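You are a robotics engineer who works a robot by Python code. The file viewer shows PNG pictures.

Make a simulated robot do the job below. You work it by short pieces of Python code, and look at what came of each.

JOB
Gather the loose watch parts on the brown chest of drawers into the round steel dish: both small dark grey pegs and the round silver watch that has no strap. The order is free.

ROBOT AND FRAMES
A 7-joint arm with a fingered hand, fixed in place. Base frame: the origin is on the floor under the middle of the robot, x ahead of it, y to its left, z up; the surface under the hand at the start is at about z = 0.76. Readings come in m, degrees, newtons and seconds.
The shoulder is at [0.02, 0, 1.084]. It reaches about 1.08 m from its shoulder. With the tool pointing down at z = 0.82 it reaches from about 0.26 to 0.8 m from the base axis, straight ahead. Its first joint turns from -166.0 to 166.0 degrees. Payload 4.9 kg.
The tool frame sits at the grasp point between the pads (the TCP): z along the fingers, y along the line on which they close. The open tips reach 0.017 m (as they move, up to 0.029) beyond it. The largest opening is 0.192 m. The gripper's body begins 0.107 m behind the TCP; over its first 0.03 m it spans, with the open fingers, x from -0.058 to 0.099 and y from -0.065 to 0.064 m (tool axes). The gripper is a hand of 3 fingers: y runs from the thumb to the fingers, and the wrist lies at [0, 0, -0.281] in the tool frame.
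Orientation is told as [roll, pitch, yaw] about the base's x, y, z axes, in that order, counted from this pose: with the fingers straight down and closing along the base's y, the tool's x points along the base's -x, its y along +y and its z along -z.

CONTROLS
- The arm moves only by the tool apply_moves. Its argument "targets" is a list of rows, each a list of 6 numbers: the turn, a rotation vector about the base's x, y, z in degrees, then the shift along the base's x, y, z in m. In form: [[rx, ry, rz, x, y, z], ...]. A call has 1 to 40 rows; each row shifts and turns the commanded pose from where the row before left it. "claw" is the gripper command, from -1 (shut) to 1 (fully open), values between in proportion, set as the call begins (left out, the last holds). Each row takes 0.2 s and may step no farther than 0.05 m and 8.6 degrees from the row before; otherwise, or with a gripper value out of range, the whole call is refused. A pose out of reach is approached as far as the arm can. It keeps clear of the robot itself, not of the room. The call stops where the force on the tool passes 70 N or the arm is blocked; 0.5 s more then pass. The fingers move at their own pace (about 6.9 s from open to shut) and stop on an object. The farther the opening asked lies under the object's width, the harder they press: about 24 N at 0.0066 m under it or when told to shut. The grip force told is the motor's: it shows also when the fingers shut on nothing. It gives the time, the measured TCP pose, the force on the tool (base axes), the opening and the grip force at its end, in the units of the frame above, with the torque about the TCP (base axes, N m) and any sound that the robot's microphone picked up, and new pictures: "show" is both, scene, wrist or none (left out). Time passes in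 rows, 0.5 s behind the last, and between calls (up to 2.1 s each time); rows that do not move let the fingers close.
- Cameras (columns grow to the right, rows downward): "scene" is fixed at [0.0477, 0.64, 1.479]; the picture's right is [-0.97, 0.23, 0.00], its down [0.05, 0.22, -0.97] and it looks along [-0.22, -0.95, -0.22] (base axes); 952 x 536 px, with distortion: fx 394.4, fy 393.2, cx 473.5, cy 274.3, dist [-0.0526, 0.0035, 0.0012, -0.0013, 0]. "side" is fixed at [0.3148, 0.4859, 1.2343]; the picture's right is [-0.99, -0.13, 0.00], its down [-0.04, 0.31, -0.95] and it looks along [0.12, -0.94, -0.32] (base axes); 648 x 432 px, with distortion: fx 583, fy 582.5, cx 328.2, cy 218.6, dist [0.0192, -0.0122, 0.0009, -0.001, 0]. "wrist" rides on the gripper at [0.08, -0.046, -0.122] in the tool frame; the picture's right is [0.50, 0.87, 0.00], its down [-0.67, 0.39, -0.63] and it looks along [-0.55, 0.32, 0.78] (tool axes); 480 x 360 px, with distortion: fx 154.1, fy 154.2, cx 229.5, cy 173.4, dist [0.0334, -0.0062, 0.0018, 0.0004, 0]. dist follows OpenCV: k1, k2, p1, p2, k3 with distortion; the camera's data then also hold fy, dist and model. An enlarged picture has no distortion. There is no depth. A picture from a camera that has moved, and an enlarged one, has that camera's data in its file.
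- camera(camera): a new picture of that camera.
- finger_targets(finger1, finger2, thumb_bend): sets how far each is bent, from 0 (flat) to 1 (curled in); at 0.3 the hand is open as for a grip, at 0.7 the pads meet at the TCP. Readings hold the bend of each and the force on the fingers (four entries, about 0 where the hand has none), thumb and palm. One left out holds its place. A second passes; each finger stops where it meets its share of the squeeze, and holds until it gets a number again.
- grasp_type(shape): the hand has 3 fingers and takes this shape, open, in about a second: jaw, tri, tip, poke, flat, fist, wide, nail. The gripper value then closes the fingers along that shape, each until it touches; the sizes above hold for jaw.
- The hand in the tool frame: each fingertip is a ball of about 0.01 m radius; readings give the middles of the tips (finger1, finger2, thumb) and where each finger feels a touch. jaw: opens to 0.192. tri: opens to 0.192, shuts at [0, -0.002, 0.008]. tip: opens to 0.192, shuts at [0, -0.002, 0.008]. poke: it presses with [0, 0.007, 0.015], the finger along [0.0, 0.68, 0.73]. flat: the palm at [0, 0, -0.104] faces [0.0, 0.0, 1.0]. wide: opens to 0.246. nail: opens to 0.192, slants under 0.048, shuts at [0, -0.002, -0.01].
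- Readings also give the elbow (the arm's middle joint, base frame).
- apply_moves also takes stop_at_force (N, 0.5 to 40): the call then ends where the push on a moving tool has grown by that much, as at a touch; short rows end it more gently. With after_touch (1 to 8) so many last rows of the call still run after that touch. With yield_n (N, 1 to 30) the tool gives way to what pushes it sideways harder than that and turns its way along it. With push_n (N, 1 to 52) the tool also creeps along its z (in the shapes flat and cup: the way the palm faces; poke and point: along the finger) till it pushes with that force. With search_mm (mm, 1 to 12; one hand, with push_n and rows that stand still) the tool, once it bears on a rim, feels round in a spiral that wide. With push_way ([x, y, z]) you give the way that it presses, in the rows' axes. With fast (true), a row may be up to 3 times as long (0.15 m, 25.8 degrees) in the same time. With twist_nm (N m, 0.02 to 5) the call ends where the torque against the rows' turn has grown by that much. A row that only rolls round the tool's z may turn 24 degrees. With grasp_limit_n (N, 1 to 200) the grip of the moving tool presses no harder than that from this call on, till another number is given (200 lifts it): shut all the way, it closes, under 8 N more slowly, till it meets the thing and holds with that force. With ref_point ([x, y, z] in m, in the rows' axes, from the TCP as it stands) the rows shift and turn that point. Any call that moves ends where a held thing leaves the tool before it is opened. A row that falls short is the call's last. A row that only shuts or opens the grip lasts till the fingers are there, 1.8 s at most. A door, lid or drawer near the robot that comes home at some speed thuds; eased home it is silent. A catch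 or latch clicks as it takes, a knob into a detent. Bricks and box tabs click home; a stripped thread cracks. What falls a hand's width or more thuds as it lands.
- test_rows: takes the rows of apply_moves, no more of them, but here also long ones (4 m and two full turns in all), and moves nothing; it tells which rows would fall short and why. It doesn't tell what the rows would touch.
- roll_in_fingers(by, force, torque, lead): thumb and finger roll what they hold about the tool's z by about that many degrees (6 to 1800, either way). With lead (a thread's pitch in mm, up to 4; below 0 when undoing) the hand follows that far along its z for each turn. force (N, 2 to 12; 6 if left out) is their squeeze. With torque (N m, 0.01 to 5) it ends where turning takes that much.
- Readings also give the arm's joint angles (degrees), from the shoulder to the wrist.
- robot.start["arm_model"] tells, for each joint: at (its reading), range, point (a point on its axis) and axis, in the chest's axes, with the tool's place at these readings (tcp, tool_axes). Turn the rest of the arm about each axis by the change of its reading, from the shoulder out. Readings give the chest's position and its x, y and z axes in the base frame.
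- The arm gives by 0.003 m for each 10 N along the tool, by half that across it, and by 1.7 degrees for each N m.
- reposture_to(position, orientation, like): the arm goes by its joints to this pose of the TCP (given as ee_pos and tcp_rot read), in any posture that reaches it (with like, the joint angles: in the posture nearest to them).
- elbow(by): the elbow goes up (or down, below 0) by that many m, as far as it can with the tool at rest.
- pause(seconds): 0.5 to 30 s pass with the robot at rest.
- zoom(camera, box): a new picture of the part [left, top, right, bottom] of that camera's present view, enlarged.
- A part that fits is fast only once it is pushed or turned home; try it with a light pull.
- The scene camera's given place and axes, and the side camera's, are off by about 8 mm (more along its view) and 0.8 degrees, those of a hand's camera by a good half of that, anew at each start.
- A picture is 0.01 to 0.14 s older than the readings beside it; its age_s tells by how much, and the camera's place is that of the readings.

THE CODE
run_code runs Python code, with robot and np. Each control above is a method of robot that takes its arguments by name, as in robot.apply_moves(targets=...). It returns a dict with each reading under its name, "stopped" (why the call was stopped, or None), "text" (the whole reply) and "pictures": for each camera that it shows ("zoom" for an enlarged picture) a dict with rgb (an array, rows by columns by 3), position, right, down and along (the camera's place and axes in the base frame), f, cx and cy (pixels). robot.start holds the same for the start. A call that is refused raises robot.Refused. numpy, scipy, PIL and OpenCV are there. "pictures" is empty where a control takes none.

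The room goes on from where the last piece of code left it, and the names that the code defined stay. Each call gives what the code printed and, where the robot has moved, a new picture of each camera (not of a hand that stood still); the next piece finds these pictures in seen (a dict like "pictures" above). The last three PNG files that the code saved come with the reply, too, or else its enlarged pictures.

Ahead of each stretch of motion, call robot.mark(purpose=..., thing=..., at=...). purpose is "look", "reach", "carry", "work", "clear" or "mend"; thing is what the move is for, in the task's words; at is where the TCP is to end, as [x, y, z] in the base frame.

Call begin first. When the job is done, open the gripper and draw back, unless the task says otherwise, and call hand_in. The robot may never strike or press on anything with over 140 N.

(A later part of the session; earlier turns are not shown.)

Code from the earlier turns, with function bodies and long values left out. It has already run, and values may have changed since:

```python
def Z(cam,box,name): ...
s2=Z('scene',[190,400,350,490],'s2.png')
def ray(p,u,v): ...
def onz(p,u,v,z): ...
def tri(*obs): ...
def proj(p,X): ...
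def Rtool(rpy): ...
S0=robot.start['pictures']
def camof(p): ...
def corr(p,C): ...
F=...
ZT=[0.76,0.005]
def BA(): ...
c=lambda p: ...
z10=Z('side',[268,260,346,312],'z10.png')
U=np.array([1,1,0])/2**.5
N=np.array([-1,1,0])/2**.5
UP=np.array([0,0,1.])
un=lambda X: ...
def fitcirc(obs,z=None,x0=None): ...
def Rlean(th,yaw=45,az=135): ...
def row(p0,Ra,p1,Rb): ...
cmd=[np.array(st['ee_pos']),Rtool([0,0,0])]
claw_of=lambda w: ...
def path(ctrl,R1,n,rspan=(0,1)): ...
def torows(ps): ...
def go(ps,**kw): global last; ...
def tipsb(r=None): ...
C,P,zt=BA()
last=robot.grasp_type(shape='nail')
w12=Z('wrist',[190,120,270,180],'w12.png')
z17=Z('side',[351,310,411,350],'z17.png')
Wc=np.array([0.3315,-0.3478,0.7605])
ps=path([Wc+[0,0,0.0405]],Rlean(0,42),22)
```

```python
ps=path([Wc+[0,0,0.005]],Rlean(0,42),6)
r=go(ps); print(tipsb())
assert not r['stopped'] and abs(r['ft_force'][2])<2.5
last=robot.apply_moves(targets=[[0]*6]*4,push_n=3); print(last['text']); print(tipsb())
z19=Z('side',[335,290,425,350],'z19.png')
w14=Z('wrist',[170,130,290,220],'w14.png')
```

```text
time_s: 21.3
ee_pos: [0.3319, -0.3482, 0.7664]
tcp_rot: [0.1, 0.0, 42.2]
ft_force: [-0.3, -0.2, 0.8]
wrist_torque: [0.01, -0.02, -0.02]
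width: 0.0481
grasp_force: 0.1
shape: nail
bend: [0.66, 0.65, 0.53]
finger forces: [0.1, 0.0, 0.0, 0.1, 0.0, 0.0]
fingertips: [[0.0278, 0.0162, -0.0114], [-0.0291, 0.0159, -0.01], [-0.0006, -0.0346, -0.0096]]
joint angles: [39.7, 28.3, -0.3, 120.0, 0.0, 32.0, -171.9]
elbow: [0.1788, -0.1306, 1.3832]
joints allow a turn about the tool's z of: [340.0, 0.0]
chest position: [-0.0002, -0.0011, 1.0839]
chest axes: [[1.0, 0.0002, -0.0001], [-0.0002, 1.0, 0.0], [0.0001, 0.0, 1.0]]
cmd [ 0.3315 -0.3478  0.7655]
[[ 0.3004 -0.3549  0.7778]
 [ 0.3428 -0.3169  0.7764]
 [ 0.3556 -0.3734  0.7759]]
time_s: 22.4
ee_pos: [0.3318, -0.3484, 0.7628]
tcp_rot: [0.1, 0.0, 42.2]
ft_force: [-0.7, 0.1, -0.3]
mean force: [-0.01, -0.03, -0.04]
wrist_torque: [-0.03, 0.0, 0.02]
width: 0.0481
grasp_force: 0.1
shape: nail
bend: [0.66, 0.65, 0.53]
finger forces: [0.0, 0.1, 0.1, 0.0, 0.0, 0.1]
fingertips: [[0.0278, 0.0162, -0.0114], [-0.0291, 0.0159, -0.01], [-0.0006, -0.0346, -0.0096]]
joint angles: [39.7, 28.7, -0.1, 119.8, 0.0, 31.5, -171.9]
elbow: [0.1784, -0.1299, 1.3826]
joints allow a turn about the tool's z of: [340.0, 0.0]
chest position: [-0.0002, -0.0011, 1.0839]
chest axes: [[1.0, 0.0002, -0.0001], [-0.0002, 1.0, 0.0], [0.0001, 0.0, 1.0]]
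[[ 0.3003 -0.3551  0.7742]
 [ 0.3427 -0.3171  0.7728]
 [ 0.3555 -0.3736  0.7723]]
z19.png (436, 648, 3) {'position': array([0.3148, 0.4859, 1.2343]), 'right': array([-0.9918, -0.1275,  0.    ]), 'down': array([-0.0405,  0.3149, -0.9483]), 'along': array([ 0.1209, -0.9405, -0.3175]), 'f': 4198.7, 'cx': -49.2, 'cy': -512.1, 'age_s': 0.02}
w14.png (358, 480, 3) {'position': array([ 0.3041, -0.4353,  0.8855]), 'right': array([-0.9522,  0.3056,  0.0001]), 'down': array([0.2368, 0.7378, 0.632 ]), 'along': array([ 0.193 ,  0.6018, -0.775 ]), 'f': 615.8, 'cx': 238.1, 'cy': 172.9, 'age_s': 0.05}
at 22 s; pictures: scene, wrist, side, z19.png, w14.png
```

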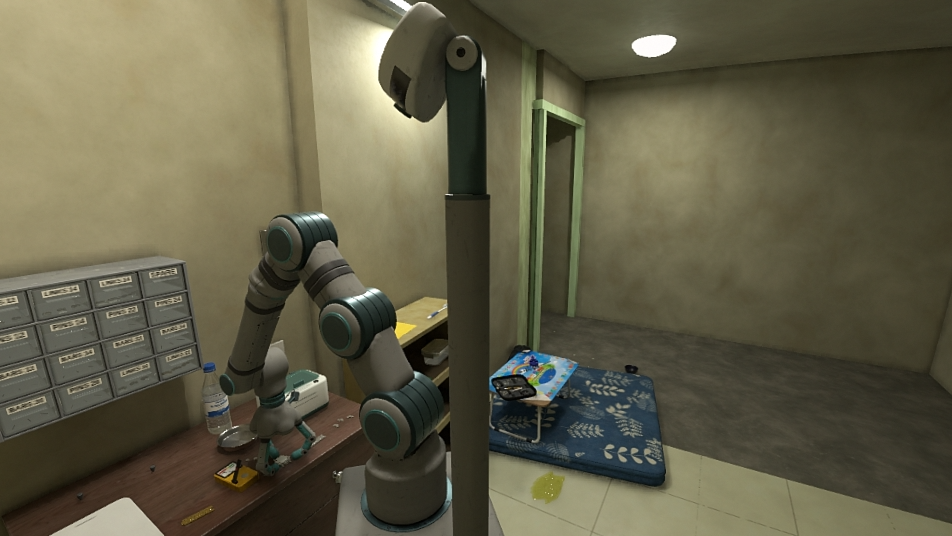

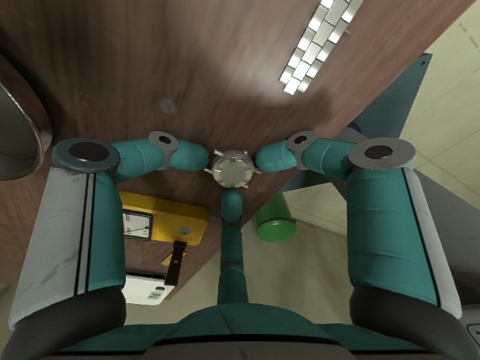

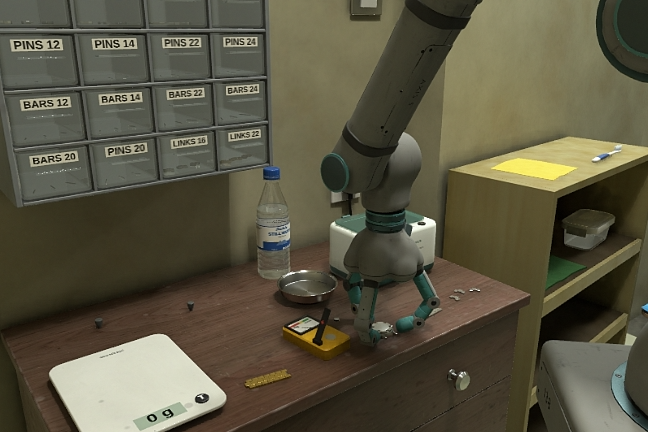

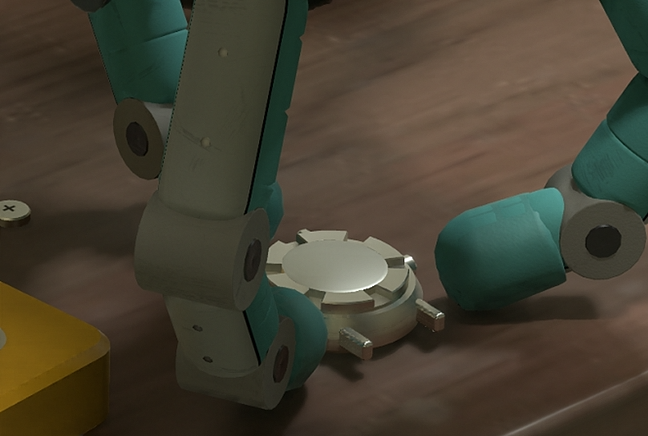

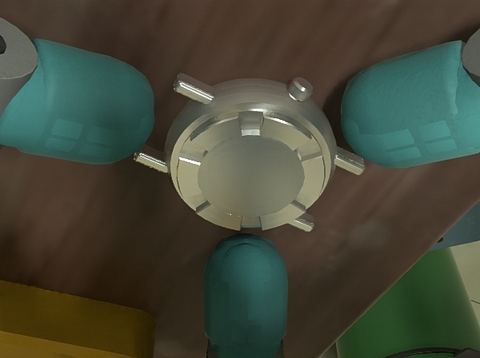

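```python
last=robot.apply_moves(targets=[[0]*6]*7,push_n=3); print(last['text']); print(tipsb())
if last['ft_force'][2]>1.5:
    last=robot.apply_moves(targets=[[0]*6]*5,push_n=3,claw=-1,grasp_limit_n=6); print(last['text']); print(tipsb())
z19=Z('side',[335,290,425,350],'z19.png')
w14=Z('wrist',[170,130,290,220],'w14.png')
```

```text
time_s: 24.3
ee_pos: [0.3327, -0.3481, 0.7601]
tcp_rot: [0.0, -0.1, 42.2]
ft_force: [-1.8, 1.3, 3.2]
mean force: [-0.51, 0.08, 1.99]
wrist_torque: [-0.02, -0.04, -0.01]
width: 0.048
grasp_force: 0.1
shape: nail
bend: [0.66, 0.65, 0.53]
finger forces: [0.0, 1.2, 0.0, 0.0, 2.1, 0.0]
fingertips: [[0.0278, 0.0162, -0.0114], [-0.0291, 0.0159, -0.01], [0.0006, -0.0327, -0.0099]]
touch: [-, [-0.0259, 0.0166, -0.0015], [0.0006, -0.0297, -0.0011]]
joint angles: [39.7, 29.1, 0.1, 119.6, 0.1, 31.1, -172.0]
elbow: [0.1828, -0.1373, 1.3763]
joints allow a turn about the tool's z of: [340.0, 0.0]
chest position: [-0.0003, -0.0011, 1.0839]
chest axes: [[1.0, 0.0002, 0.0], [-0.0002, 1.0, 0.0], [0.0, 0.0, 1.0]]
[[ 0.3012 -0.3548  0.7715]
 [ 0.3436 -0.3168  0.7702]
 [ 0.3542 -0.3727  0.77  ]]
time_s: 26.2
ee_pos: [0.3324, -0.3473, 0.7584]
tcp_rot: [0.1, 0.0, 42.2]
ft_force: [-0.3, -0.4, 2.7]
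mean force: [0.23, 0.21, 2.31]
wrist_torque: [-0.03, 0.0, -0.03]
width: 0.035
grasp_force: 6.3
shape: nail
bend: [0.7, 0.7, 0.56]
finger forces: [5.3, 4.4, 0.0, 0.0, 5.6, 0.0]
fingertips: [[0.0222, 0.012, -0.0118], [-0.0217, 0.0136, -0.0105], [-0.0002, -0.0266, -0.0118]]
touch: [[0.0178, 0.0095, -0.008], [-0.0159, 0.0086, -0.0084], [-0.0007, -0.0207, -0.0086]]
joint angles: [39.7, 29.2, 0.1, 119.5, -0.1, 31.1, -171.8]
elbow: [0.1813, -0.1351, 1.3832]
joints allow a turn about the tool's z of: [340.0, 0.0]
chest position: [-0.0003, -0.0011, 1.0839]
chest axes: [[1.0, 0.0002, 0.0], [-0.0002, 1.0, 0.0], [0.0, 0.0, 1.0]]
[[ 0.3079 -0.3533  0.7702]
 [ 0.3394 -0.3227  0.7689]
 [ 0.3504 -0.3669  0.7702]]
z19.png (436, 648, 3) {'position': array([0.3148, 0.4859, 1.2343]), 'right': array([-0.9918, -0.1275,  0.    ]), 'down': array([-0.0405,  0.3149, -0.9483]), 'along': array([ 0.1209, -0.9405, -0.3175]), 'f': 4198.7, 'cx': -49.2, 'cy': -512.1, 'age_s': 0.031}
w14.png (358, 480, 3) {'position': array([ 0.3043, -0.4376,  0.8827]), 'right': array([-0.9521,  0.3061, -0.0003]), 'down': array([0.2375, 0.7397, 0.6297]), 'along': array([ 0.193 ,  0.5994, -0.7769]), 'f': 615.8, 'cx': 238.1, 'cy': 172.9, 'age_s': 0.027}
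at 26 s; pictures: scene, wrist, side, z19.png, w14.png
```

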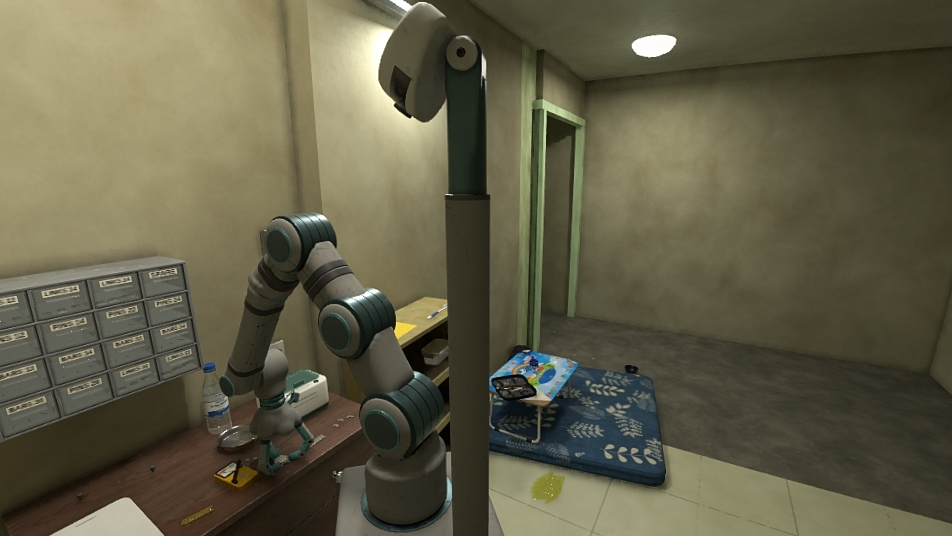

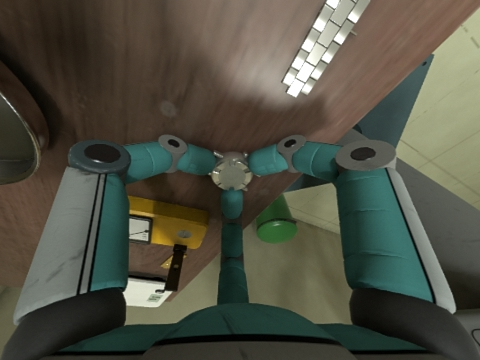

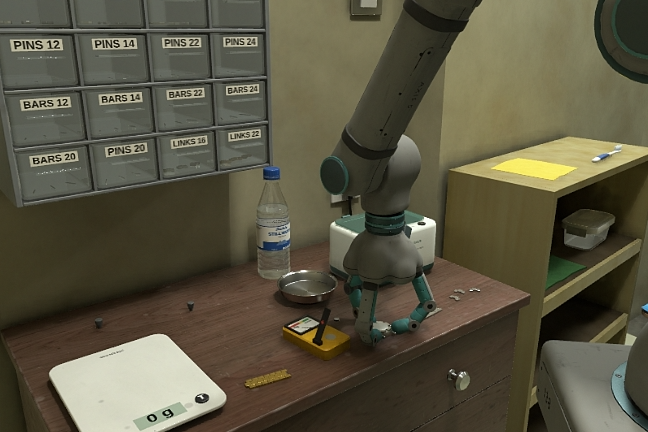

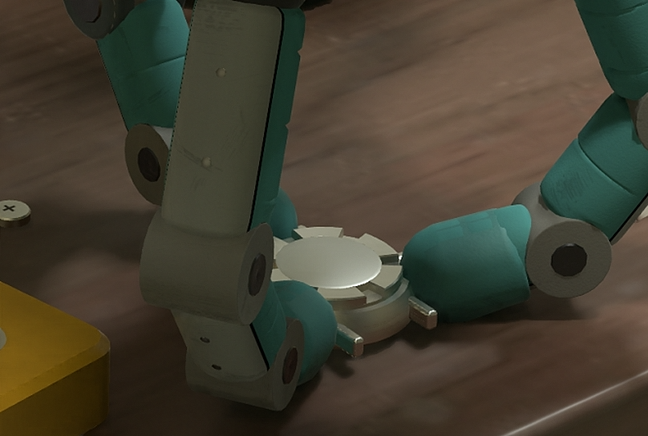

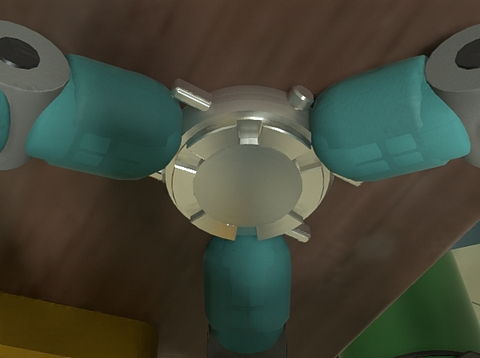

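```python
cmd[:]=[np.array([0.3315,-0.3478,0.7578]),Rlean(0,42)]
robot.mark(purpose='carry',thing='round silver watch',at=[0.47,-0.463,0.783])
last=robot.apply_moves(targets=[[0,0,0,0,0,d] for d in (.003,.006,.008,.008,.008,.007)]); print(last['text'])
cmd[0]=cmd[0]+[0,0,.04]
z20=Z('side',[335,265,425,325],'z20.png')
w15=Z('wrist',[0,0,320,240],'w15.png')
```

```text
time_s: 27.8
ee_pos: [0.3314, -0.3468, 0.7979]
tcp_rot: [0.0, 0.0, 42.2]
ft_force: [-0.2, -0.7, -0.3]
wrist_torque: [-0.03, -0.01, 0.01]
width: 0.0344
grasp_force: 6.5
shape: nail
bend: [0.7, 0.7, 0.56]
finger forces: [3.4, 3.4, 0.1, 0.0, 3.8, 0.0]
fingertips: [[0.0222, 0.012, -0.0118], [-0.0217, 0.0136, -0.0105], [-0.0002, -0.0266, -0.0118]]
touch: [[0.0176, 0.0082, -0.0043], [-0.0164, 0.0073, -0.0041], [0.0001, -0.0192, -0.0084]]
joint angles: [39.6, 24.6, -1.2, 120.8, 0.0, 35.7, -171.8]
elbow: [0.1625, -0.1192, 1.401]
joints allow a turn about the tool's z of: [340.0, 0.0]
chest position: [-0.0003, -0.0011, 1.0839]
chest axes: [[1.0, 0.0002, 0.0], [-0.0002, 1.0, 0.0], [0.0, 0.0, 1.0]]
z20.png (436, 648, 3) {'position': array([0.3148, 0.4859, 1.2343]), 'right': array([-0.9918, -0.1275,  0.    ]), 'down': array([-0.0405,  0.3149, -0.9483]), 'along': array([ 0.1209, -0.9405, -0.3175]), 'f': 4198.7, 'cx': -49.2, 'cy': -332.1, 'age_s': 0.028}
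w15.png (358, 480, 3) {'position': array([ 0.3036, -0.4363,  0.9212]), 'right': array([-0.9525,  0.3047, -0.0017]), 'down': array([0.2359, 0.7405, 0.6293]), 'along': array([ 0.193 ,  0.5991, -0.7772]), 'f': 235.8, 'cx': 340.9, 'cy': 257.9, 'age_s': 0.024}
at 28 s; pictures: scene, wrist, side, z20.png, w15.png
```

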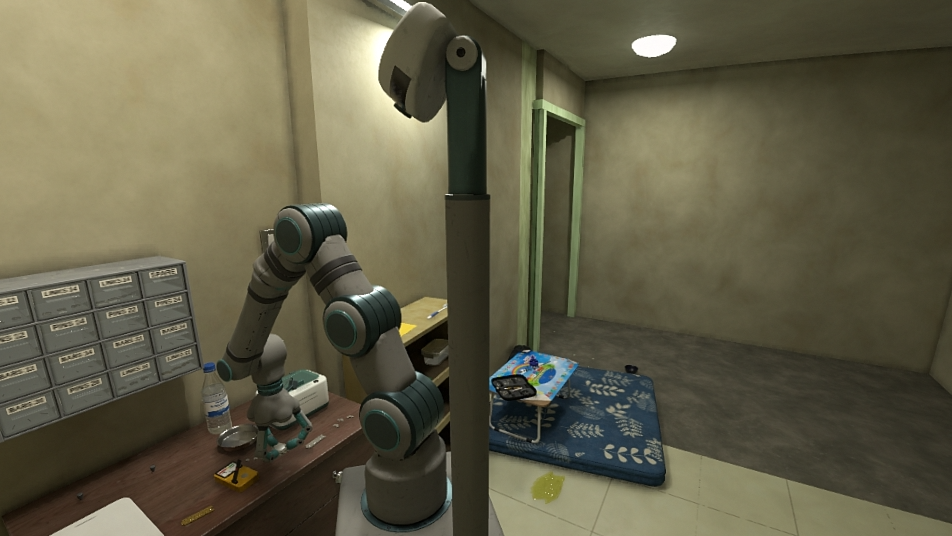

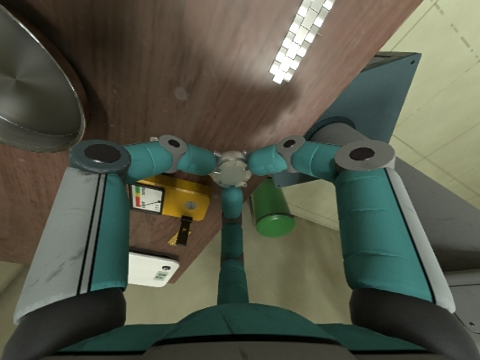

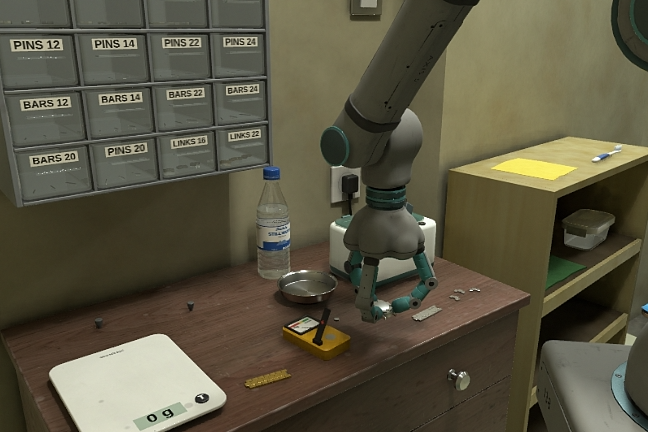

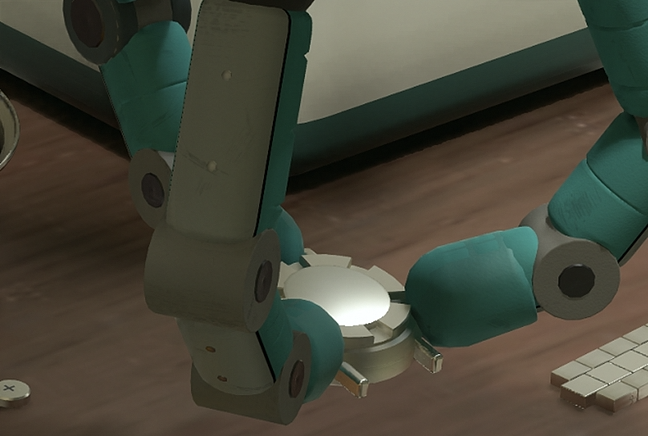

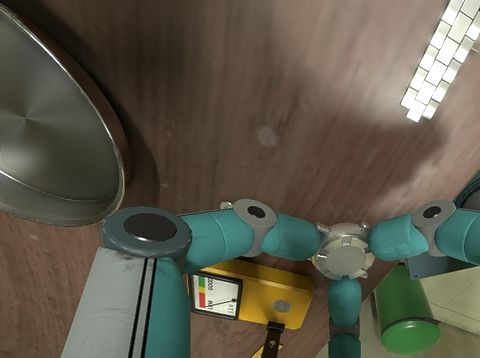

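```python
UN=lambda u,n,z: U*u+N*n+UP*z
tgt=UN(-0.006,-0.657,0.803)
ps=path([cmd[0]+[0.02,-0.02,0.012],tgt+[-0.02,0.02,0.015],tgt],Rlean(7,17,85),13,(0,.85))
r=go(ps); print(tipsb())
z21=Z('side',[245,225,380,315],'z21.png')
w16=Z('wrist',[110,50,350,230],'w16.png')
s5=Z('scene',[160,330,370,470],'s5.png')
```

```text
time_s: 30.8
ee_pos: [0.4617, -0.4684, 0.8019]
tcp_rot: [-6.5, 2.5, 17.2]
ft_force: [0.4, -0.1, -0.5]
wrist_torque: [-0.01, 0.03, 0.02]
width: 0.0333
grasp_force: 5.5
shape: nail
bend: [0.7, 0.7, 0.56]
finger forces: [4.6, 3.9, 0.0, 0.0, 3.9, 0.0]
fingertips: [[0.0222, 0.012, -0.0118], [-0.0214, 0.0123, -0.0096], [-0.0002, -0.0266, -0.0118]]
touch: [[0.0173, 0.0067, -0.0025], [-0.0171, 0.0067, -0.003], [0.0001, -0.019, -0.0087]]
joint angles: [38.2, 44.0, -4.3, 92.4, -8.3, 44.1, -139.8]
elbow: [0.2349, -0.1664, 1.3277]
joints allow a turn about the tool's z of: [310.0, -30.0]
chest position: [-0.0002, -0.0011, 1.0839]
chest axes: [[1.0, 0.0002, -0.0001], [-0.0002, 1.0, 0.0], [0.0001, 0.0, 1.0]]
cmd [ 0.4603 -0.4688  0.803 ]
[[ 0.437  -0.4622  0.8132]
 [ 0.4785 -0.4493  0.8091]
 [ 0.4699 -0.4921  0.8166]]
z21.png (436, 648, 3) {'position': array([0.3148, 0.4859, 1.2343]), 'right': array([-0.9918, -0.1275,  0.    ]), 'down': array([-0.0405,  0.3149, -0.9483]), 'along': array([ 0.1209, -0.9405, -0.3175]), 'f': 2798.3, 'cx': 399.0, 'cy': -28.6, 'age_s': 0.04}
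w16.png (358, 480, 3) {'position': array([ 0.3999, -0.5233,  0.9322]), 'right': array([-0.7356,  0.673 , -0.0776]), 'down': array([0.5298, 0.6428, 0.5532]), 'along': array([ 0.4221,  0.3659, -0.8294]), 'f': 310.7, 'cx': 239.2, 'cy': 245.0, 'age_s': 0.036}
s5.png (537, 952, 3) {'position': array([0.0477, 0.64  , 1.479 ]), 'right': array([-0.9742,  0.2255,  0.    ]), 'down': array([ 0.0503,  0.2172, -0.9748]), 'along': array([-0.2199, -0.9497, -0.223 ]), 'f': 1422.2, 'cx': 1253.2, 'cy': -202.0, 'age_s': 0.035}
at 31 s; pictures: scene, wrist, side, z21.png, w16.png, s5.png
```

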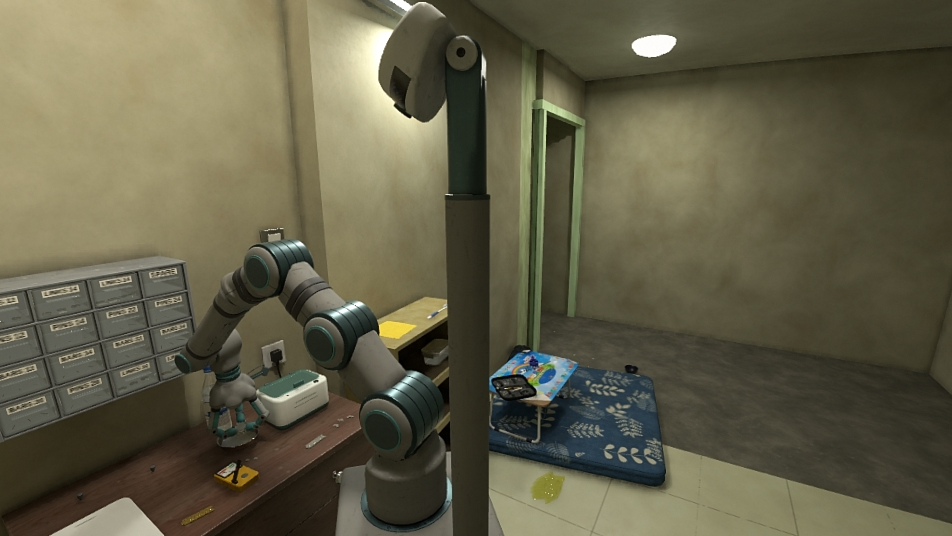

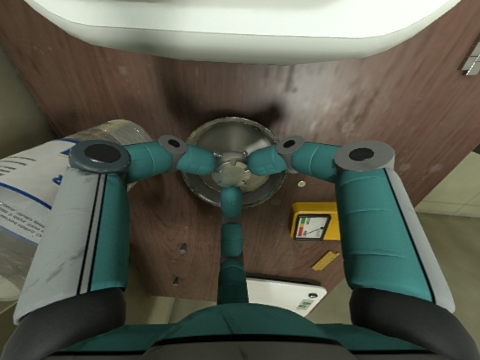

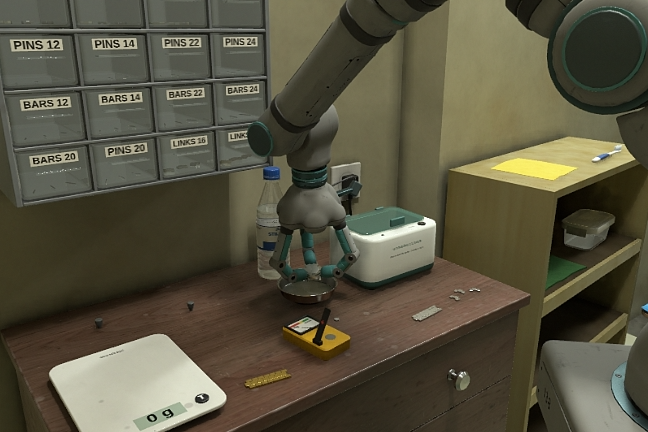

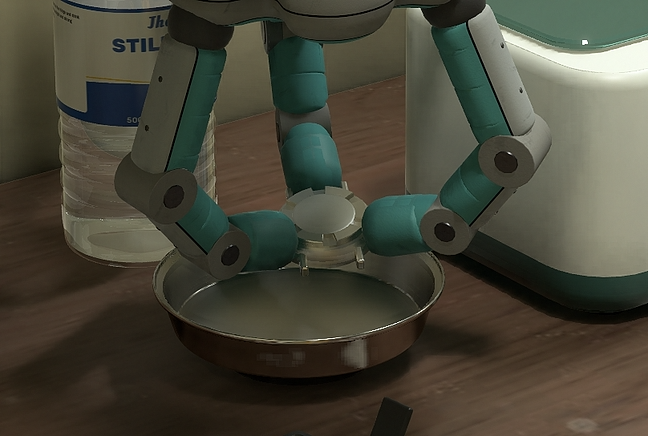

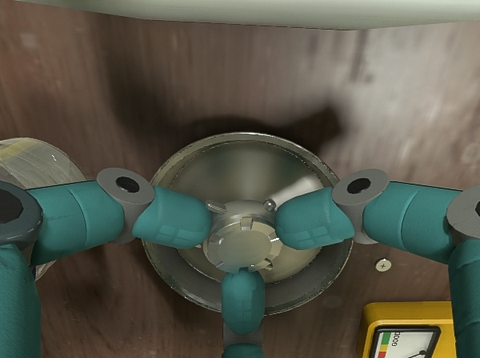

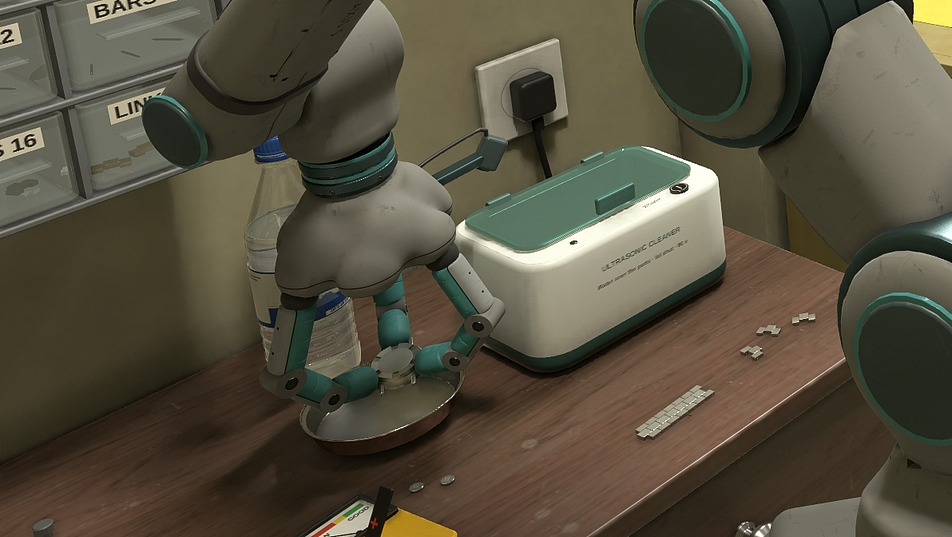

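```python
rim1=[(c(z10),u,v) for u,v in [(73,197),(579,190),(330,85),(320,304),(185,104),(480,106),(150,275),(500,272)]]
rim2=[(c(s2),u,v) for u,v in [(176,250),(427,176),(367,144),(240,282),(270,165),(340,258)]]
rim3=[(c(w16),u,v) for u,v in [(243,131),(175,153),(315,153),(352,250),(143,245),(300,306),(195,303)]]
print('rim',fitcirc(rim1+rim2+rim3,None,[.47,-.46,.055,.79]))
print('cell',proj(c(w16),P['cell']))
w17=Z('wrist',[130,225,230,300],'w17.png')
print(proj(c(w17),P['A']),proj(c(w17),P['B']))
```

```text
rim (array([ 0.4699, -0.4624,  0.0551,  0.7897]), np.float64(0.0019509307164240278))
cell [416.0871 248.5393]
w17.png (358, 480, 3) {'position': array([ 0.3999, -0.5233,  0.9322]), 'right': array([-0.7356,  0.673 , -0.0776]), 'down': array([0.5298, 0.6428, 0.5532]), 'along': array([ 0.4221,  0.3659, -0.8294]), 'f': 751.4, 'cx': 477.5, 'cy': -245.9, 'age_s': 0.036}
[221.0928 290.8857] [256.8577 133.9413]
at 31 s; pictures: w17.png
```

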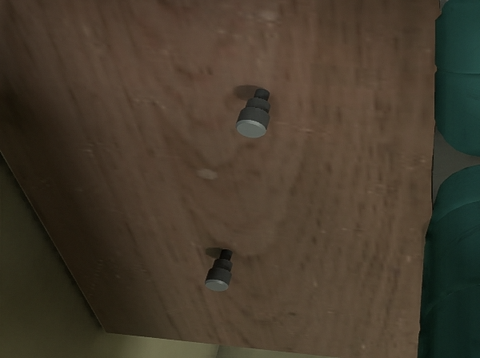

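```python
rows=[[0,0,0,0,0,-d] for d in (.003,.004,.004,.003,.002,.002,.001,.001,.001,.001,.001,.001,.001,.001)]
last=robot.apply_moves(targets=rows,stop_at_force=1.0); print(last['text']); print(tipsb())
z22=Z('side',[262,250,352,310],'z22.png')
w18=Z('wrist',[150,110,310,230],'w18.png')
s6=Z('scene',[195,410,275,460],'s6.png')
```

```text
time_s: 32.7
ee_pos: [0.4626, -0.4699, 0.7863]
tcp_rot: [-6.5, 2.5, 17.2]
ft_force: [-0.2, -0.4, -0.3]
wrist_torque: [0.03, 0.0, -0.02]
width: 0.034
grasp_force: 5.7
shape: nail
bend: [0.7, 0.7, 0.56]
finger forces: [4.9, 4.8, 0.0, 0.0, 4.1, 0.0]
fingertips: [[0.0223, 0.0127, -0.0109], [-0.0222, 0.0116, -0.011], [-0.0002, -0.0266, -0.0118]]
touch: [[0.0185, 0.0068, -0.0026], [-0.017, 0.007, -0.0026], [-0.0002, -0.0204, -0.0091]]
joint angles: [38.2, 45.3, -3.6, 92.0, -8.5, 42.6, -139.5]
elbow: [0.2396, -0.172, 1.3216]
joints allow a turn about the tool's z of: [310.0, -30.0]
chest position: [-0.0002, -0.0011, 1.0839]
chest axes: [[1.0, 0.0002, -0.0001], [-0.0002, 1.0, 0.0], [0.0001, 0.0, 1.0]]
stopped in row 7: the force on the tool changed by as much as was asked; the commanded pose now lies on the row's line, as far along as the tool got
[[ 0.4376 -0.4631  0.7967]
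 [ 0.4804 -0.451   0.7949]
 [ 0.4708 -0.4936  0.801 ]]
z22.png (436, 648, 3) {'position': array([0.3148, 0.4859, 1.2343]), 'right': array([-0.9918, -0.1275,  0.    ]), 'down': array([-0.0405,  0.3149, -0.9483]), 'along': array([ 0.1209, -0.9405, -0.3175]), 'f': 4202.5, 'cx': 476.5, 'cy': -224.7, 'age_s': 0.05}
w18.png (358, 480, 3) {'position': array([ 0.3997, -0.5225,  0.9155]), 'right': array([-0.7364,  0.6721, -0.0773]), 'down': array([0.5287, 0.643 , 0.5541]), 'along': array([ 0.4221,  0.3672, -0.8289]), 'f': 462.9, 'cx': 238.5, 'cy': 189.6, 'age_s': 0.046}
s6.png (537, 952, 3) {'position': array([0.0477, 0.64  , 1.479 ]), 'right': array([-0.9742,  0.2255,  0.    ]), 'down': array([ 0.0503,  0.2172, -0.9748]), 'along': array([-0.2199, -0.9497, -0.223 ]), 'f': 3891.4, 'cx': 2893.8, 'cy': -1365.0, 'age_s': 0.045}
at 33 s; pictures: scene, wrist, side, z22.png, w18.png, s6.png
```

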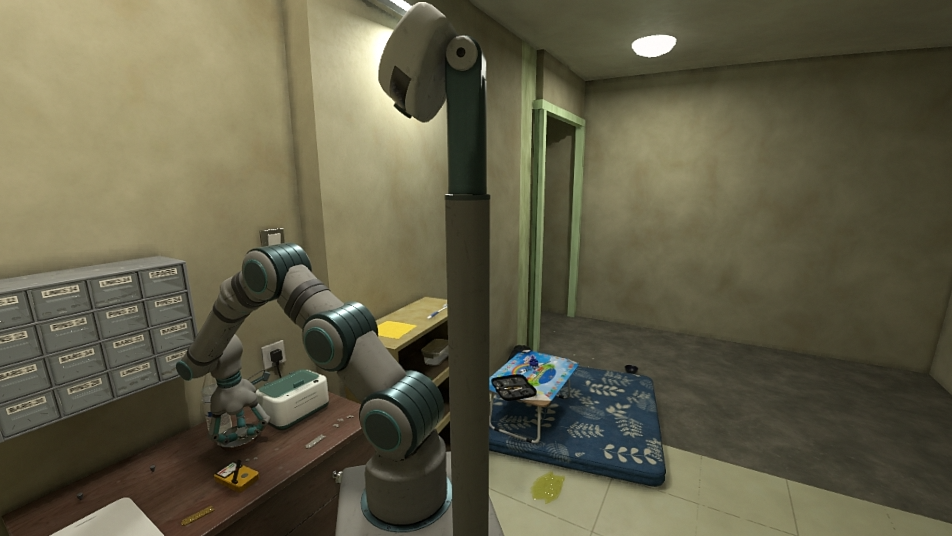

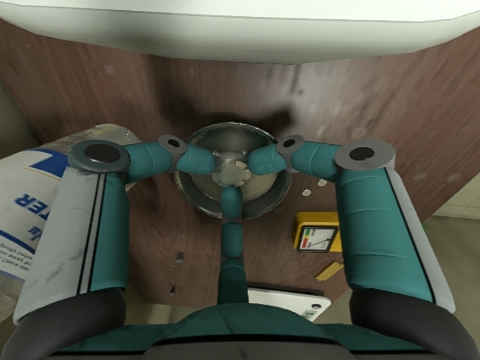

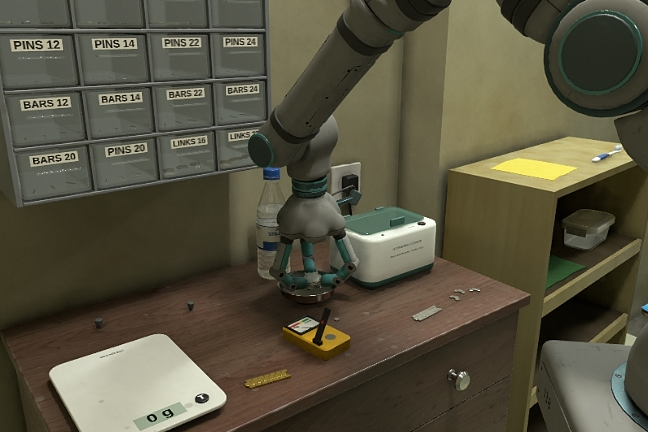

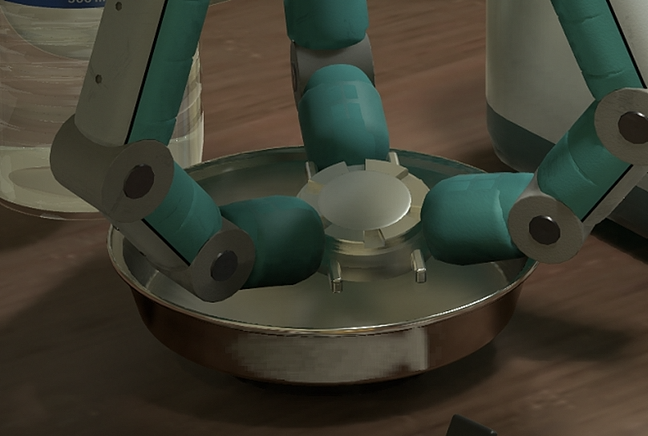

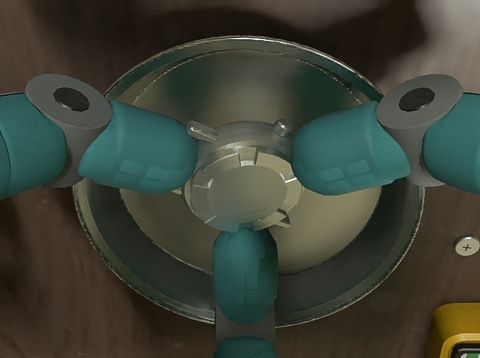

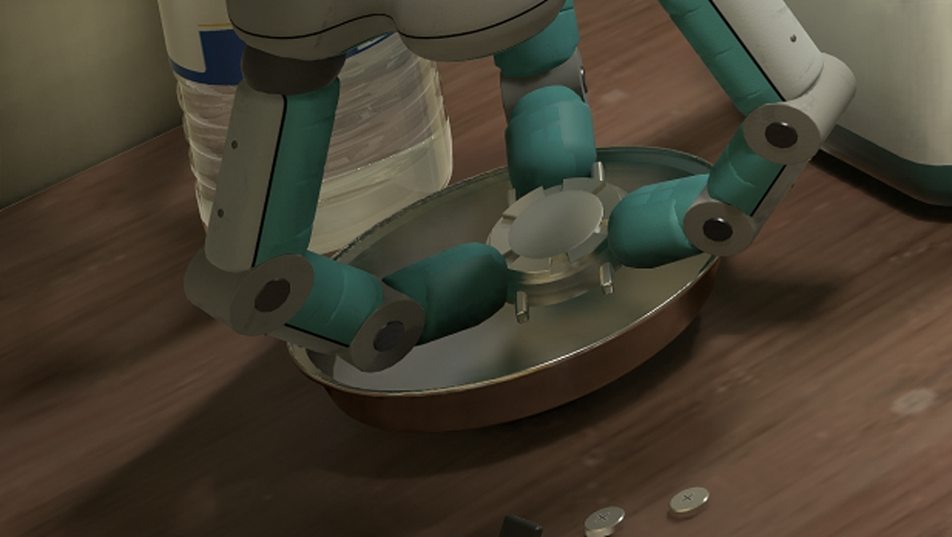

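```python
Rt=Rtool(last['tcp_rot']); pt=np.array(last['ee_pos'])
def onplane(p,u,v,P0,nrm):
    o,d=ray(p,u,v); return o+d*((P0-o)@nrm)/(d@nrm)
k1=tri((c(z22),543,229),(c(s6),718,230)); print(k1)
for nm,ang,sgn,obs in (('f1',30,1,[(z22,543,229),(s6,718,230),(z22,633,127),(s6,781,134)]),('f1',30,-1,[(w18,415,101)]),('f2',150,-1,[(z22,223,266),(s6,388,335),(z22,138,180),(s6,272,294)]),('th',270,1,[(w18,70,100)])):
    a=np.radians(ang); rad=Rt@[np.cos(a),np.sin(a),0]; lat=Rt@[-np.sin(a),np.cos(a),0]*sgn
    for p,u,v in obs:
        X=onplane(c(p),u,v,pt+lat*.0115,lat)-lat*.0115
        print(nm,X,'radial',(X-pt)@rad,'axial',(X-pt)@Rt[:,2],'from dish c',np.linalg.norm(X[:2]-[.47,-.4625]))
print('lug',tri((c(z22),337,286),(c(s6),522,316),(c(w18),288,224)))
print('wtop',tri((c(z22),365,200),(c(s6),556,225),(c(w18),243,193)))
```

```text
(array([ 0.4132, -0.4475,  0.8015]), [0.0008, 0.0008])
f1 [ 0.4108 -0.4559  0.8049] radial 0.053254282741431194 axial -0.019704558009151107 from dish c 0.059573639703815205
f1 [ 0.4093 -0.4557  0.804 ] radial 0.05479017707479406 axial -0.018862018401051617 from dish c 0.06109555903143479
f1 [ 0.3886 -0.4469  0.8369] radial 0.07624046431560647 axial -0.05241898313532561 from dish c 0.0828519796366289
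f1 [ 0.3871 -0.4466  0.8366] radial 0.07777910932821923 axial -0.05210366814208692 from dish c 0.08438491306260615
f1 [ 0.4126 -0.4565  0.8032] radial 0.05136077186782167 axial -0.017960813969849335 from dish c 0.05768358141285267
f2 [ 0.4969 -0.4309  0.7996] radial 0.05038389570124824 axial -0.01818182659044532 from dish c 0.04144954133513731
f2 [ 0.4965 -0.4314  0.799 ] radial 0.049837072736558366 axial -0.017543322745497907 from dish c 0.04084357385321801
f2 [ 0.5128 -0.41    0.8304] radial 0.07359490726753044 axial -0.05137902990223173 from dish c 0.06777866657111585
f2 [ 0.5126 -0.4103  0.8296] radial 0.07325778609327314 axial -0.050554307275711544 from dish c 0.06736231639656096
th [ 0.4787 -0.5181  0.8112] radial 0.05332597749579232 axial -0.019054379945070483 from dish c 0.05630265006620615
lug (array([ 0.4644, -0.446 ,  0.7841]), [0.0002, 0.0006, 0.0006])
wtop (array([ 0.4614, -0.4703,  0.7962]), [0.0007, 0.0009, 0.0008])
at 33 s; pictures: none, as the robot has not moved
```

```python
last=robot.apply_moves(targets=[[0,0,0,0,0,-0.002]]); print(last['ee_pos'],last['ft_force'])
robot.mark(purpose='clear',thing='round silver watch',at=[0.462,-0.469,0.784])
last=robot.apply_moves(targets=[[0]*6],claw=claw_of(0.046)); print(last['text'])
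z22=Z('side',[262,250,352,310],'z22.png')
w18=Z('wrist',[150,110,310,230],'w18.png')
```

```text
[0.4627, -0.4701, 0.7859] [0.8, 0.3, 1.1]
time_s: 34.4
ee_pos: [0.462, -0.4712, 0.7867]
tcp_rot: [-6.6, 2.3, 17.1]
ft_force: [0.5, -1.7, 5.0]
mean force: [0.02, -0.86, 2.98]
wrist_torque: [0.17, -0.01, 0.03]
width: 0.0482
grasp_force: 0.1
shape: nail
bend: [0.65, 0.66, 0.53]
finger forces: [2.9, 3.7, 0.0, 0.0, 0.1, 0.0]
fingertips: [[0.0296, 0.0168, -0.0111], [-0.0287, 0.0161, -0.0109], [-0.0009, -0.0324, -0.0108]]
touch: [[0.0388, 0.0225, -0.0045], [-0.0536, 0.0321, -0.0086], -]
joint angles: [38.3, 45.4, -3.6, 91.6, -8.2, 42.8, -139.8]
elbow: [0.241, -0.1736, 1.3195]
joints allow a turn about the tool's z of: [310.0, -30.0]
chest position: [-0.0003, -0.0011, 1.0839]
chest axes: [[1.0, 0.0002, 0.0], [-0.0002, 1.0, 0.0], [0.0, 0.0, 1.0]]
z22.png (436, 648, 3) {'position': array([0.3148, 0.4859, 1.2343]), 'right': array([-0.9918, -0.1275,  0.    ]), 'down': array([-0.0405,  0.3149, -0.9483]), 'along': array([ 0.1209, -0.9405, -0.3175]), 'f': 4202.5, 'cx': 476.5, 'cy': -224.7, 'age_s': 0.034}
w18.png (358, 480, 3) {'position': array([ 0.3995, -0.5226,  0.9161]), 'right': array([-0.7367,  0.6717, -0.0784]), 'down': array([0.5268, 0.6426, 0.5563]), 'along': array([ 0.4241,  0.3685, -0.8273]), 'f': 462.9, 'cx': 238.5, 'cy': 189.6, 'age_s': 0.03}
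at 34 s; pictures: scene, wrist, side, z22.png, w18.png
```

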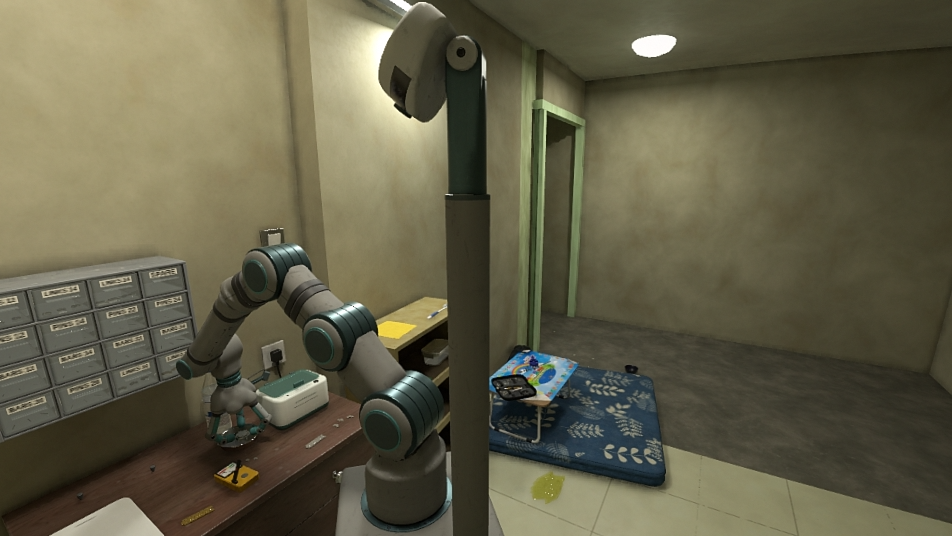

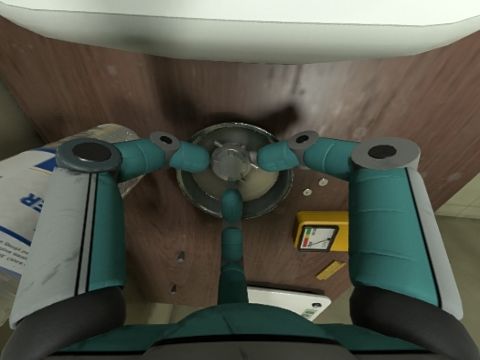

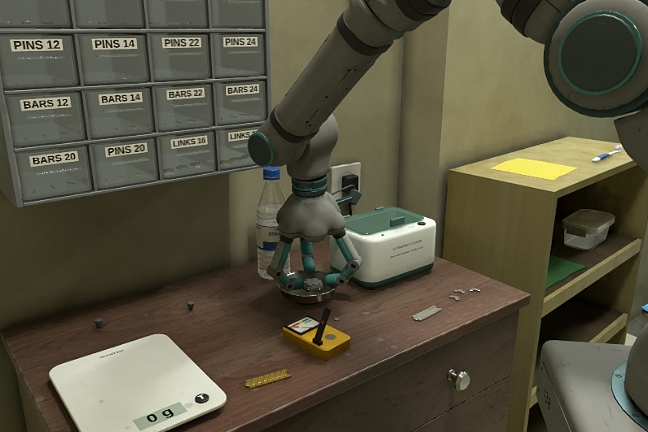

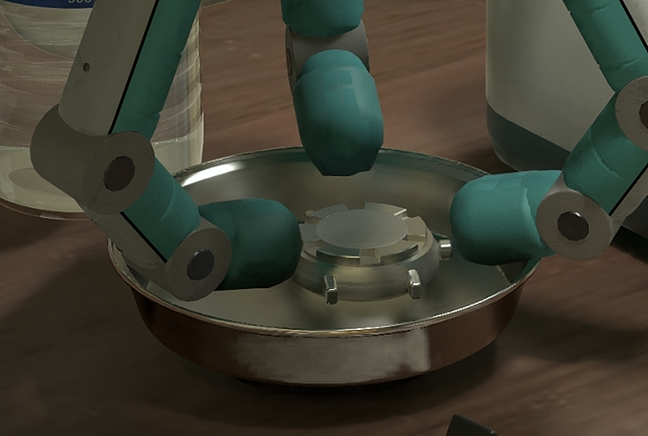

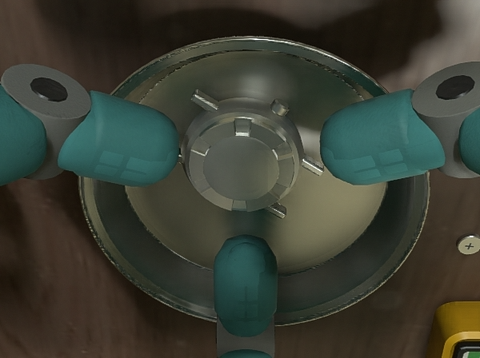

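```python
F['A'].append((w17,217,285)); F['B'].append((w17,251,129)); F['t1'].append((w17,207,174))
ZT[:]=[0.7605,0.0006]
C,P,zt=BA()
for k in ('A','B','cabL','cabR'): print(k,un(P[k]))
print('scale',un(onz(c(S0['side']),48,372,.778)),un(onz(c(S0['side']),162,334,.778)))
bt,_=fitcirc([(c(z21),u,v) for u,v in [(64,240),(85,260),(125,267),(160,262)]]+[(c(s2),u,v) for u,v in [(133,195),(170,210),(269,155)]],.7605,[.55,-.56,.03]); print('bottle',bt,un(np.r_[bt[:2],0]))
def hand_spheres(w):
    r=w/2+.01; S=[]
    for ang in (30,150,270):
        a=np.radians(ang); rad=np.array([np.cos(a),np.sin(a),0]); lat=np.array([-np.sin(a),np.cos(a),0])
        S.append((rad*r+[0,0,-.011],.0098))
        for s in (-1,1):
            S.append((rad*(r+.027)+lat*s*.006+[0,0,-.0185],.0095))
            S.append((rad*(r+.051)+lat*s*.008+[0,0,-.052],.013))
            S.append((rad*(r/2+.052)+lat*s*.005+[0,0,-.08],.013))
        S.append((rad*.048+[0,0,-.12],.025))
    S.append((np.array([.08,-.046,-.125]),.022)); S.append((np.array([0,0,-.13]),.05))
    for z in (.17,.19): S.append((np.array([0,0,-z]),.031))
    for z in (.21,.23,.25,.27,.281): S.append((np.array([0,0,-z]),.038))
    return S
def boxd(q,lo,hi): return np.linalg.norm(np.maximum(np.maximum(np.array(lo)-q,q-np.array(hi)),0))
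def clear(ps,w):
    out={}
    for i,(p,R) in enumerate(ps):
        for s,rr in hand_spheres(w):
            X=p+R@s; q=un(X)
            rb=np.interp(X[2],[.90,.955],[.034,.017])
            d=dict(table=X[2]-.7605,cab=boxd(q,[.038,-.9,1.0],[.438,-.707,1.32]),wall=q[1]+.865,
              bottle=np.hypot(max(np.linalg.norm(X[:2]-bt[:2])-rb,0),max(X[2]-.975,0)),
              cleaner=boxd(q,[-.29,-.74,.7],[-.09,-.60,.87]),tester=boxd(q,[.05,-.57,.7],[.125,-.47,.786]),lever=boxd(q,[.075,-.505,.7],[.115,-.485,.83]),
              scale=boxd(q,[.265,-.68,.7],[.48,-.42,.779]),dish=np.hypot(np.linalg.norm(X[:2]-[.47,-.4625])-.054,X[2]-.789))
            for k,v in d.items():
                if k not in out or v-rr<out[k][0]: out[k]=(round(float(v-rr),4),i)
    return out
G=np.array([0,0,-.008])
RB=Rlean(20.5); headB=P['B']-[0,0,.003]; gB=headB-RB@G
preB=gB-RB[:,2]*.04+N*.008
cmd[:]=[np.array([.4615,-.4695,.7845]),Rlean(7,17,85)]
ps=path([cmd[0]+[0,0,.05],UN(.02,-.60,.85),UN(.19,-.62,.86),preB],RB,16,(.08,.75))
print(clear(ps,.046)); print(clear([(gB,RB)],.023))
for th in (26,27,28,29):
    RA=Rlean(th); print(th,clear([(P['A']-[0,0,.003]-RA@G,RA)],.021))
print(robot.test_rows(targets=torows(ps))['text'])
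```

```text
cost 32.16247817823507 zt 0.7606548756889705 0.0005509936998409388
[[ 0.2133  0.2213 -0.34  ]
 [-0.2479  0.6029  0.5255]
 [-0.1335  0.4064  0.1357]] [[ 0.0012  0.0041 -0.006 ]
 [ 0.0082 -0.0073 -0.0012]
 [-0.0022 -0.0012  0.0068]]
A [ 0.7871 -0.3064  0.7755] [0.001  0.0017 0.0008] [array([-0.8, -3.1]), array([-0.3, -0.7]), array([-2.1,  1.3]), array([ 0.7, -1.2]), array([0.5, 0.3])]
B [ 0.6605 -0.3839  0.7755] [0.0008 0.0011 0.0007] [array([0.2, 1.2]), array([-0.5, -0.2]), array([-3. ,  0.4]), array([ 0.1, -0.5]), array([1.1, 0.3])]
t1 [ 0.7321 -0.3582  0.7607] [0.0009 0.0014 0.0006] [array([0.4, 0.2]), array([-0.3,  1.1]), array([ 0.3, -0.2]), array([-0.8, -1.6]), array([2.6, 0.8])]
t2 [ 0.3578 -0.4136  0.7607] [0.0008 0.0008 0.0006] [array([-0.5,  3.6]), array([-0.6, -0.8]), array([ 0.3, -0.2])]
t3 [ 0.3083 -0.3098  0.7607] [0.001  0.0014 0.0006] [array([0.3, 0.4]), array([-0.1, -0.2])]
t4 [ 0.3777 -0.2777  0.7606] [0.0009 0.0009 0.0006] [array([ 0.7, -1.2]), array([-0.5,  0.9]), array([-0., -0.])]
gold [ 0.5082 -0.1774  0.7645] [0.0011 0.001  0.0012] [array([ 0.5, -0. ]), array([-0.1,  0.6])]
gold2 [ 0.4572 -0.2126  0.7634] [0.0011 0.0009 0.001 ] [array([0.8, 0.1]), array([ 0.3, -0.3]), array([-3.6, -0.2])]
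W [ 0.3301 -0.3478  0.7732] [0.0009 0.0009 0.0008] [array([ 2.6, -0.5]), array([0.7, 0.3]), array([-0.7,  0.2])]
D [ 0.4688 -0.4615  0.7724] [0.001  0.0008 0.001 ] [array([-1.3, -0.3]), array([2.5, 0.3]), array([-0.1,  0.2])]
cell [ 0.4064 -0.3822  0.7636] [0.0008 0.0008 0.0008] [array([0.5, 0.6]), array([-0.3, -0.5]), array([-0.2,  0.1])]
cabL [ 0.8116 -0.1918  1.0009] [0.0019 0.002  0.0013] [array([0.1, 0.1]), array([-0.1,  0.4])]
lab1 [ 0.8022 -0.2171  1.0632] [0.0035 0.0041 0.0018] [array([-0.4, -0.2]), array([0.2, 0.2])]
lab2 [ 0.7526 -0.2516  1.0669] [0.0034 0.0044 0.0018] [array([0.9, 0.5]), array([-0.5, -0.3])]
lab3 [ 0.6621 -0.3547  1.0669] [0.0026 0.0044 0.0017] [array([-0.5, -0.4]), array([0.3, 0.3])]
lab4 [ 0.7328 -0.287   1.2118] [0.0028 0.0039 0.0012] [array([-0.5, -0.3]), array([0.3, 0.2])]
f1 [ 0.4423 -0.1071  1.0721] [0.0012 0.0019 0.0012] [array([0.1, 0.3]), array([-0.3, -0. ])]
f2 [ 0.6266 -0.1057  1.0721] [0.0015 0.0017 0.0012] [array([0.3, 0.4]), array([-0.1, -0.3])]
th [ 0.5347 -0.2648  1.0732] [0.001  0.0019 0.001 ] [array([0.1, 0.3])]
cabR [ 0.5288 -0.472   1.0025] [0.0017 0.0045 0.0017] [array([0.6, 0.7]), array([-0.6, -0.6])]
lab5 [ 0.5461 -0.4568  1.0684] [0.0016 0.004  0.0014] [array([-0.4, -0.4]), array([0.3, 0.3])]
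g1 [ 0.2948 -0.3561  0.839 ] [0.0008 0.0009 0.0007] [array([-0.5,  0.1]), array([ 2.6, -0.1])]
g2 [ 0.3437 -0.3087  0.8388] [0.0008 0.001  0.0007] [array([ 0.3, -0.2]), array([-2.2, -0.6])]
g3 [ 0.3606 -0.3743  0.8371] [0.0009 0.001  0.0015] [array([-0.1,  0.1])]
A [ 0.3399 -0.7733  0.7755]
B [ 0.1956 -0.7385  0.7755]
cabL [ 0.4382 -0.7095  1.0009]
cabR [ 0.0401 -0.7076  1.0025]
scale [ 0.4434 -0.6565  0.778 ] [ 0.279  -0.6611  0.778 ]
bottle [ 0.553  -0.5583  0.031 ] [-0.0038 -0.7858  0.    ]
{'table': (0.0252, 0), 'cab': (0.0233, 15), 'wall': (0.0722, 15), 'bottle': (0.0144, 0), 'cleaner': (0.027, 0), 'tester': (0.0584, 8), 'lever': (0.0683, 7), 'scale': (0.0255, 15), 'dish': (0.0017, 0)}
{'table': (0.0012, 0), 'cab': (0.0122, 0), 'wall': (0.061, 0), 'bottle': (0.0717, 0), 'cleaner': (0.1855, 0), 'tester': (0.101, 0), 'lever': (0.1554, 0), 'scale': (0.0094, 0), 'dish': (0.0631, 0)}
26 {'table': (-0.0008, 0), 'cab': (0.0031, 0), 'wall': (0.0338, 0), 'bottle': (0.2086, 0), 'cleaner': (0.3298, 0), 'tester': (0.2013, 0), 'lever': (0.2465, 0), 'scale': (0.0254, 0), 'dish': (0.2106, 0)}
27 {'table': (-0.0013, 0), 'cab': (0.0072, 0), 'wall': (0.035, 0), 'bottle': (0.2088, 0), 'cleaner': (0.3296, 0), 'tester': (0.201, 0), 'lever': (0.2452, 0), 'scale': (0.0247, 0), 'dish': (0.2104, 0)}
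28 {'table': (-0.0018, 0), 'cab': (0.0113, 0), 'wall': (0.0363, 0), 'bottle': (0.209, 0), 'cleaner': (0.3295, 0), 'tester': (0.2007, 0), 'lever': (0.244, 0), 'scale': (0.024, 0), 'dish': (0.2103, 0)}
29 {'table': (-0.0024, 0), 'cab': (0.0151, 0), 'wall': (0.0375, 0), 'bottle': (0.2093, 0), 'cleaner': (0.3294, 0), 'tester': (0.2005, 0), 'lever': (0.2427, 0), 'scale': (0.0234, 0), 'dish': (0.2101, 0)}
every row is in reach
fingertips at the last pose, as now bent (base frame): [[0.612, -0.377, 0.806], [0.653, -0.337, 0.806], [0.665, -0.388, 0.823]]
at 34 s; pictures: scene, wrist, side
```

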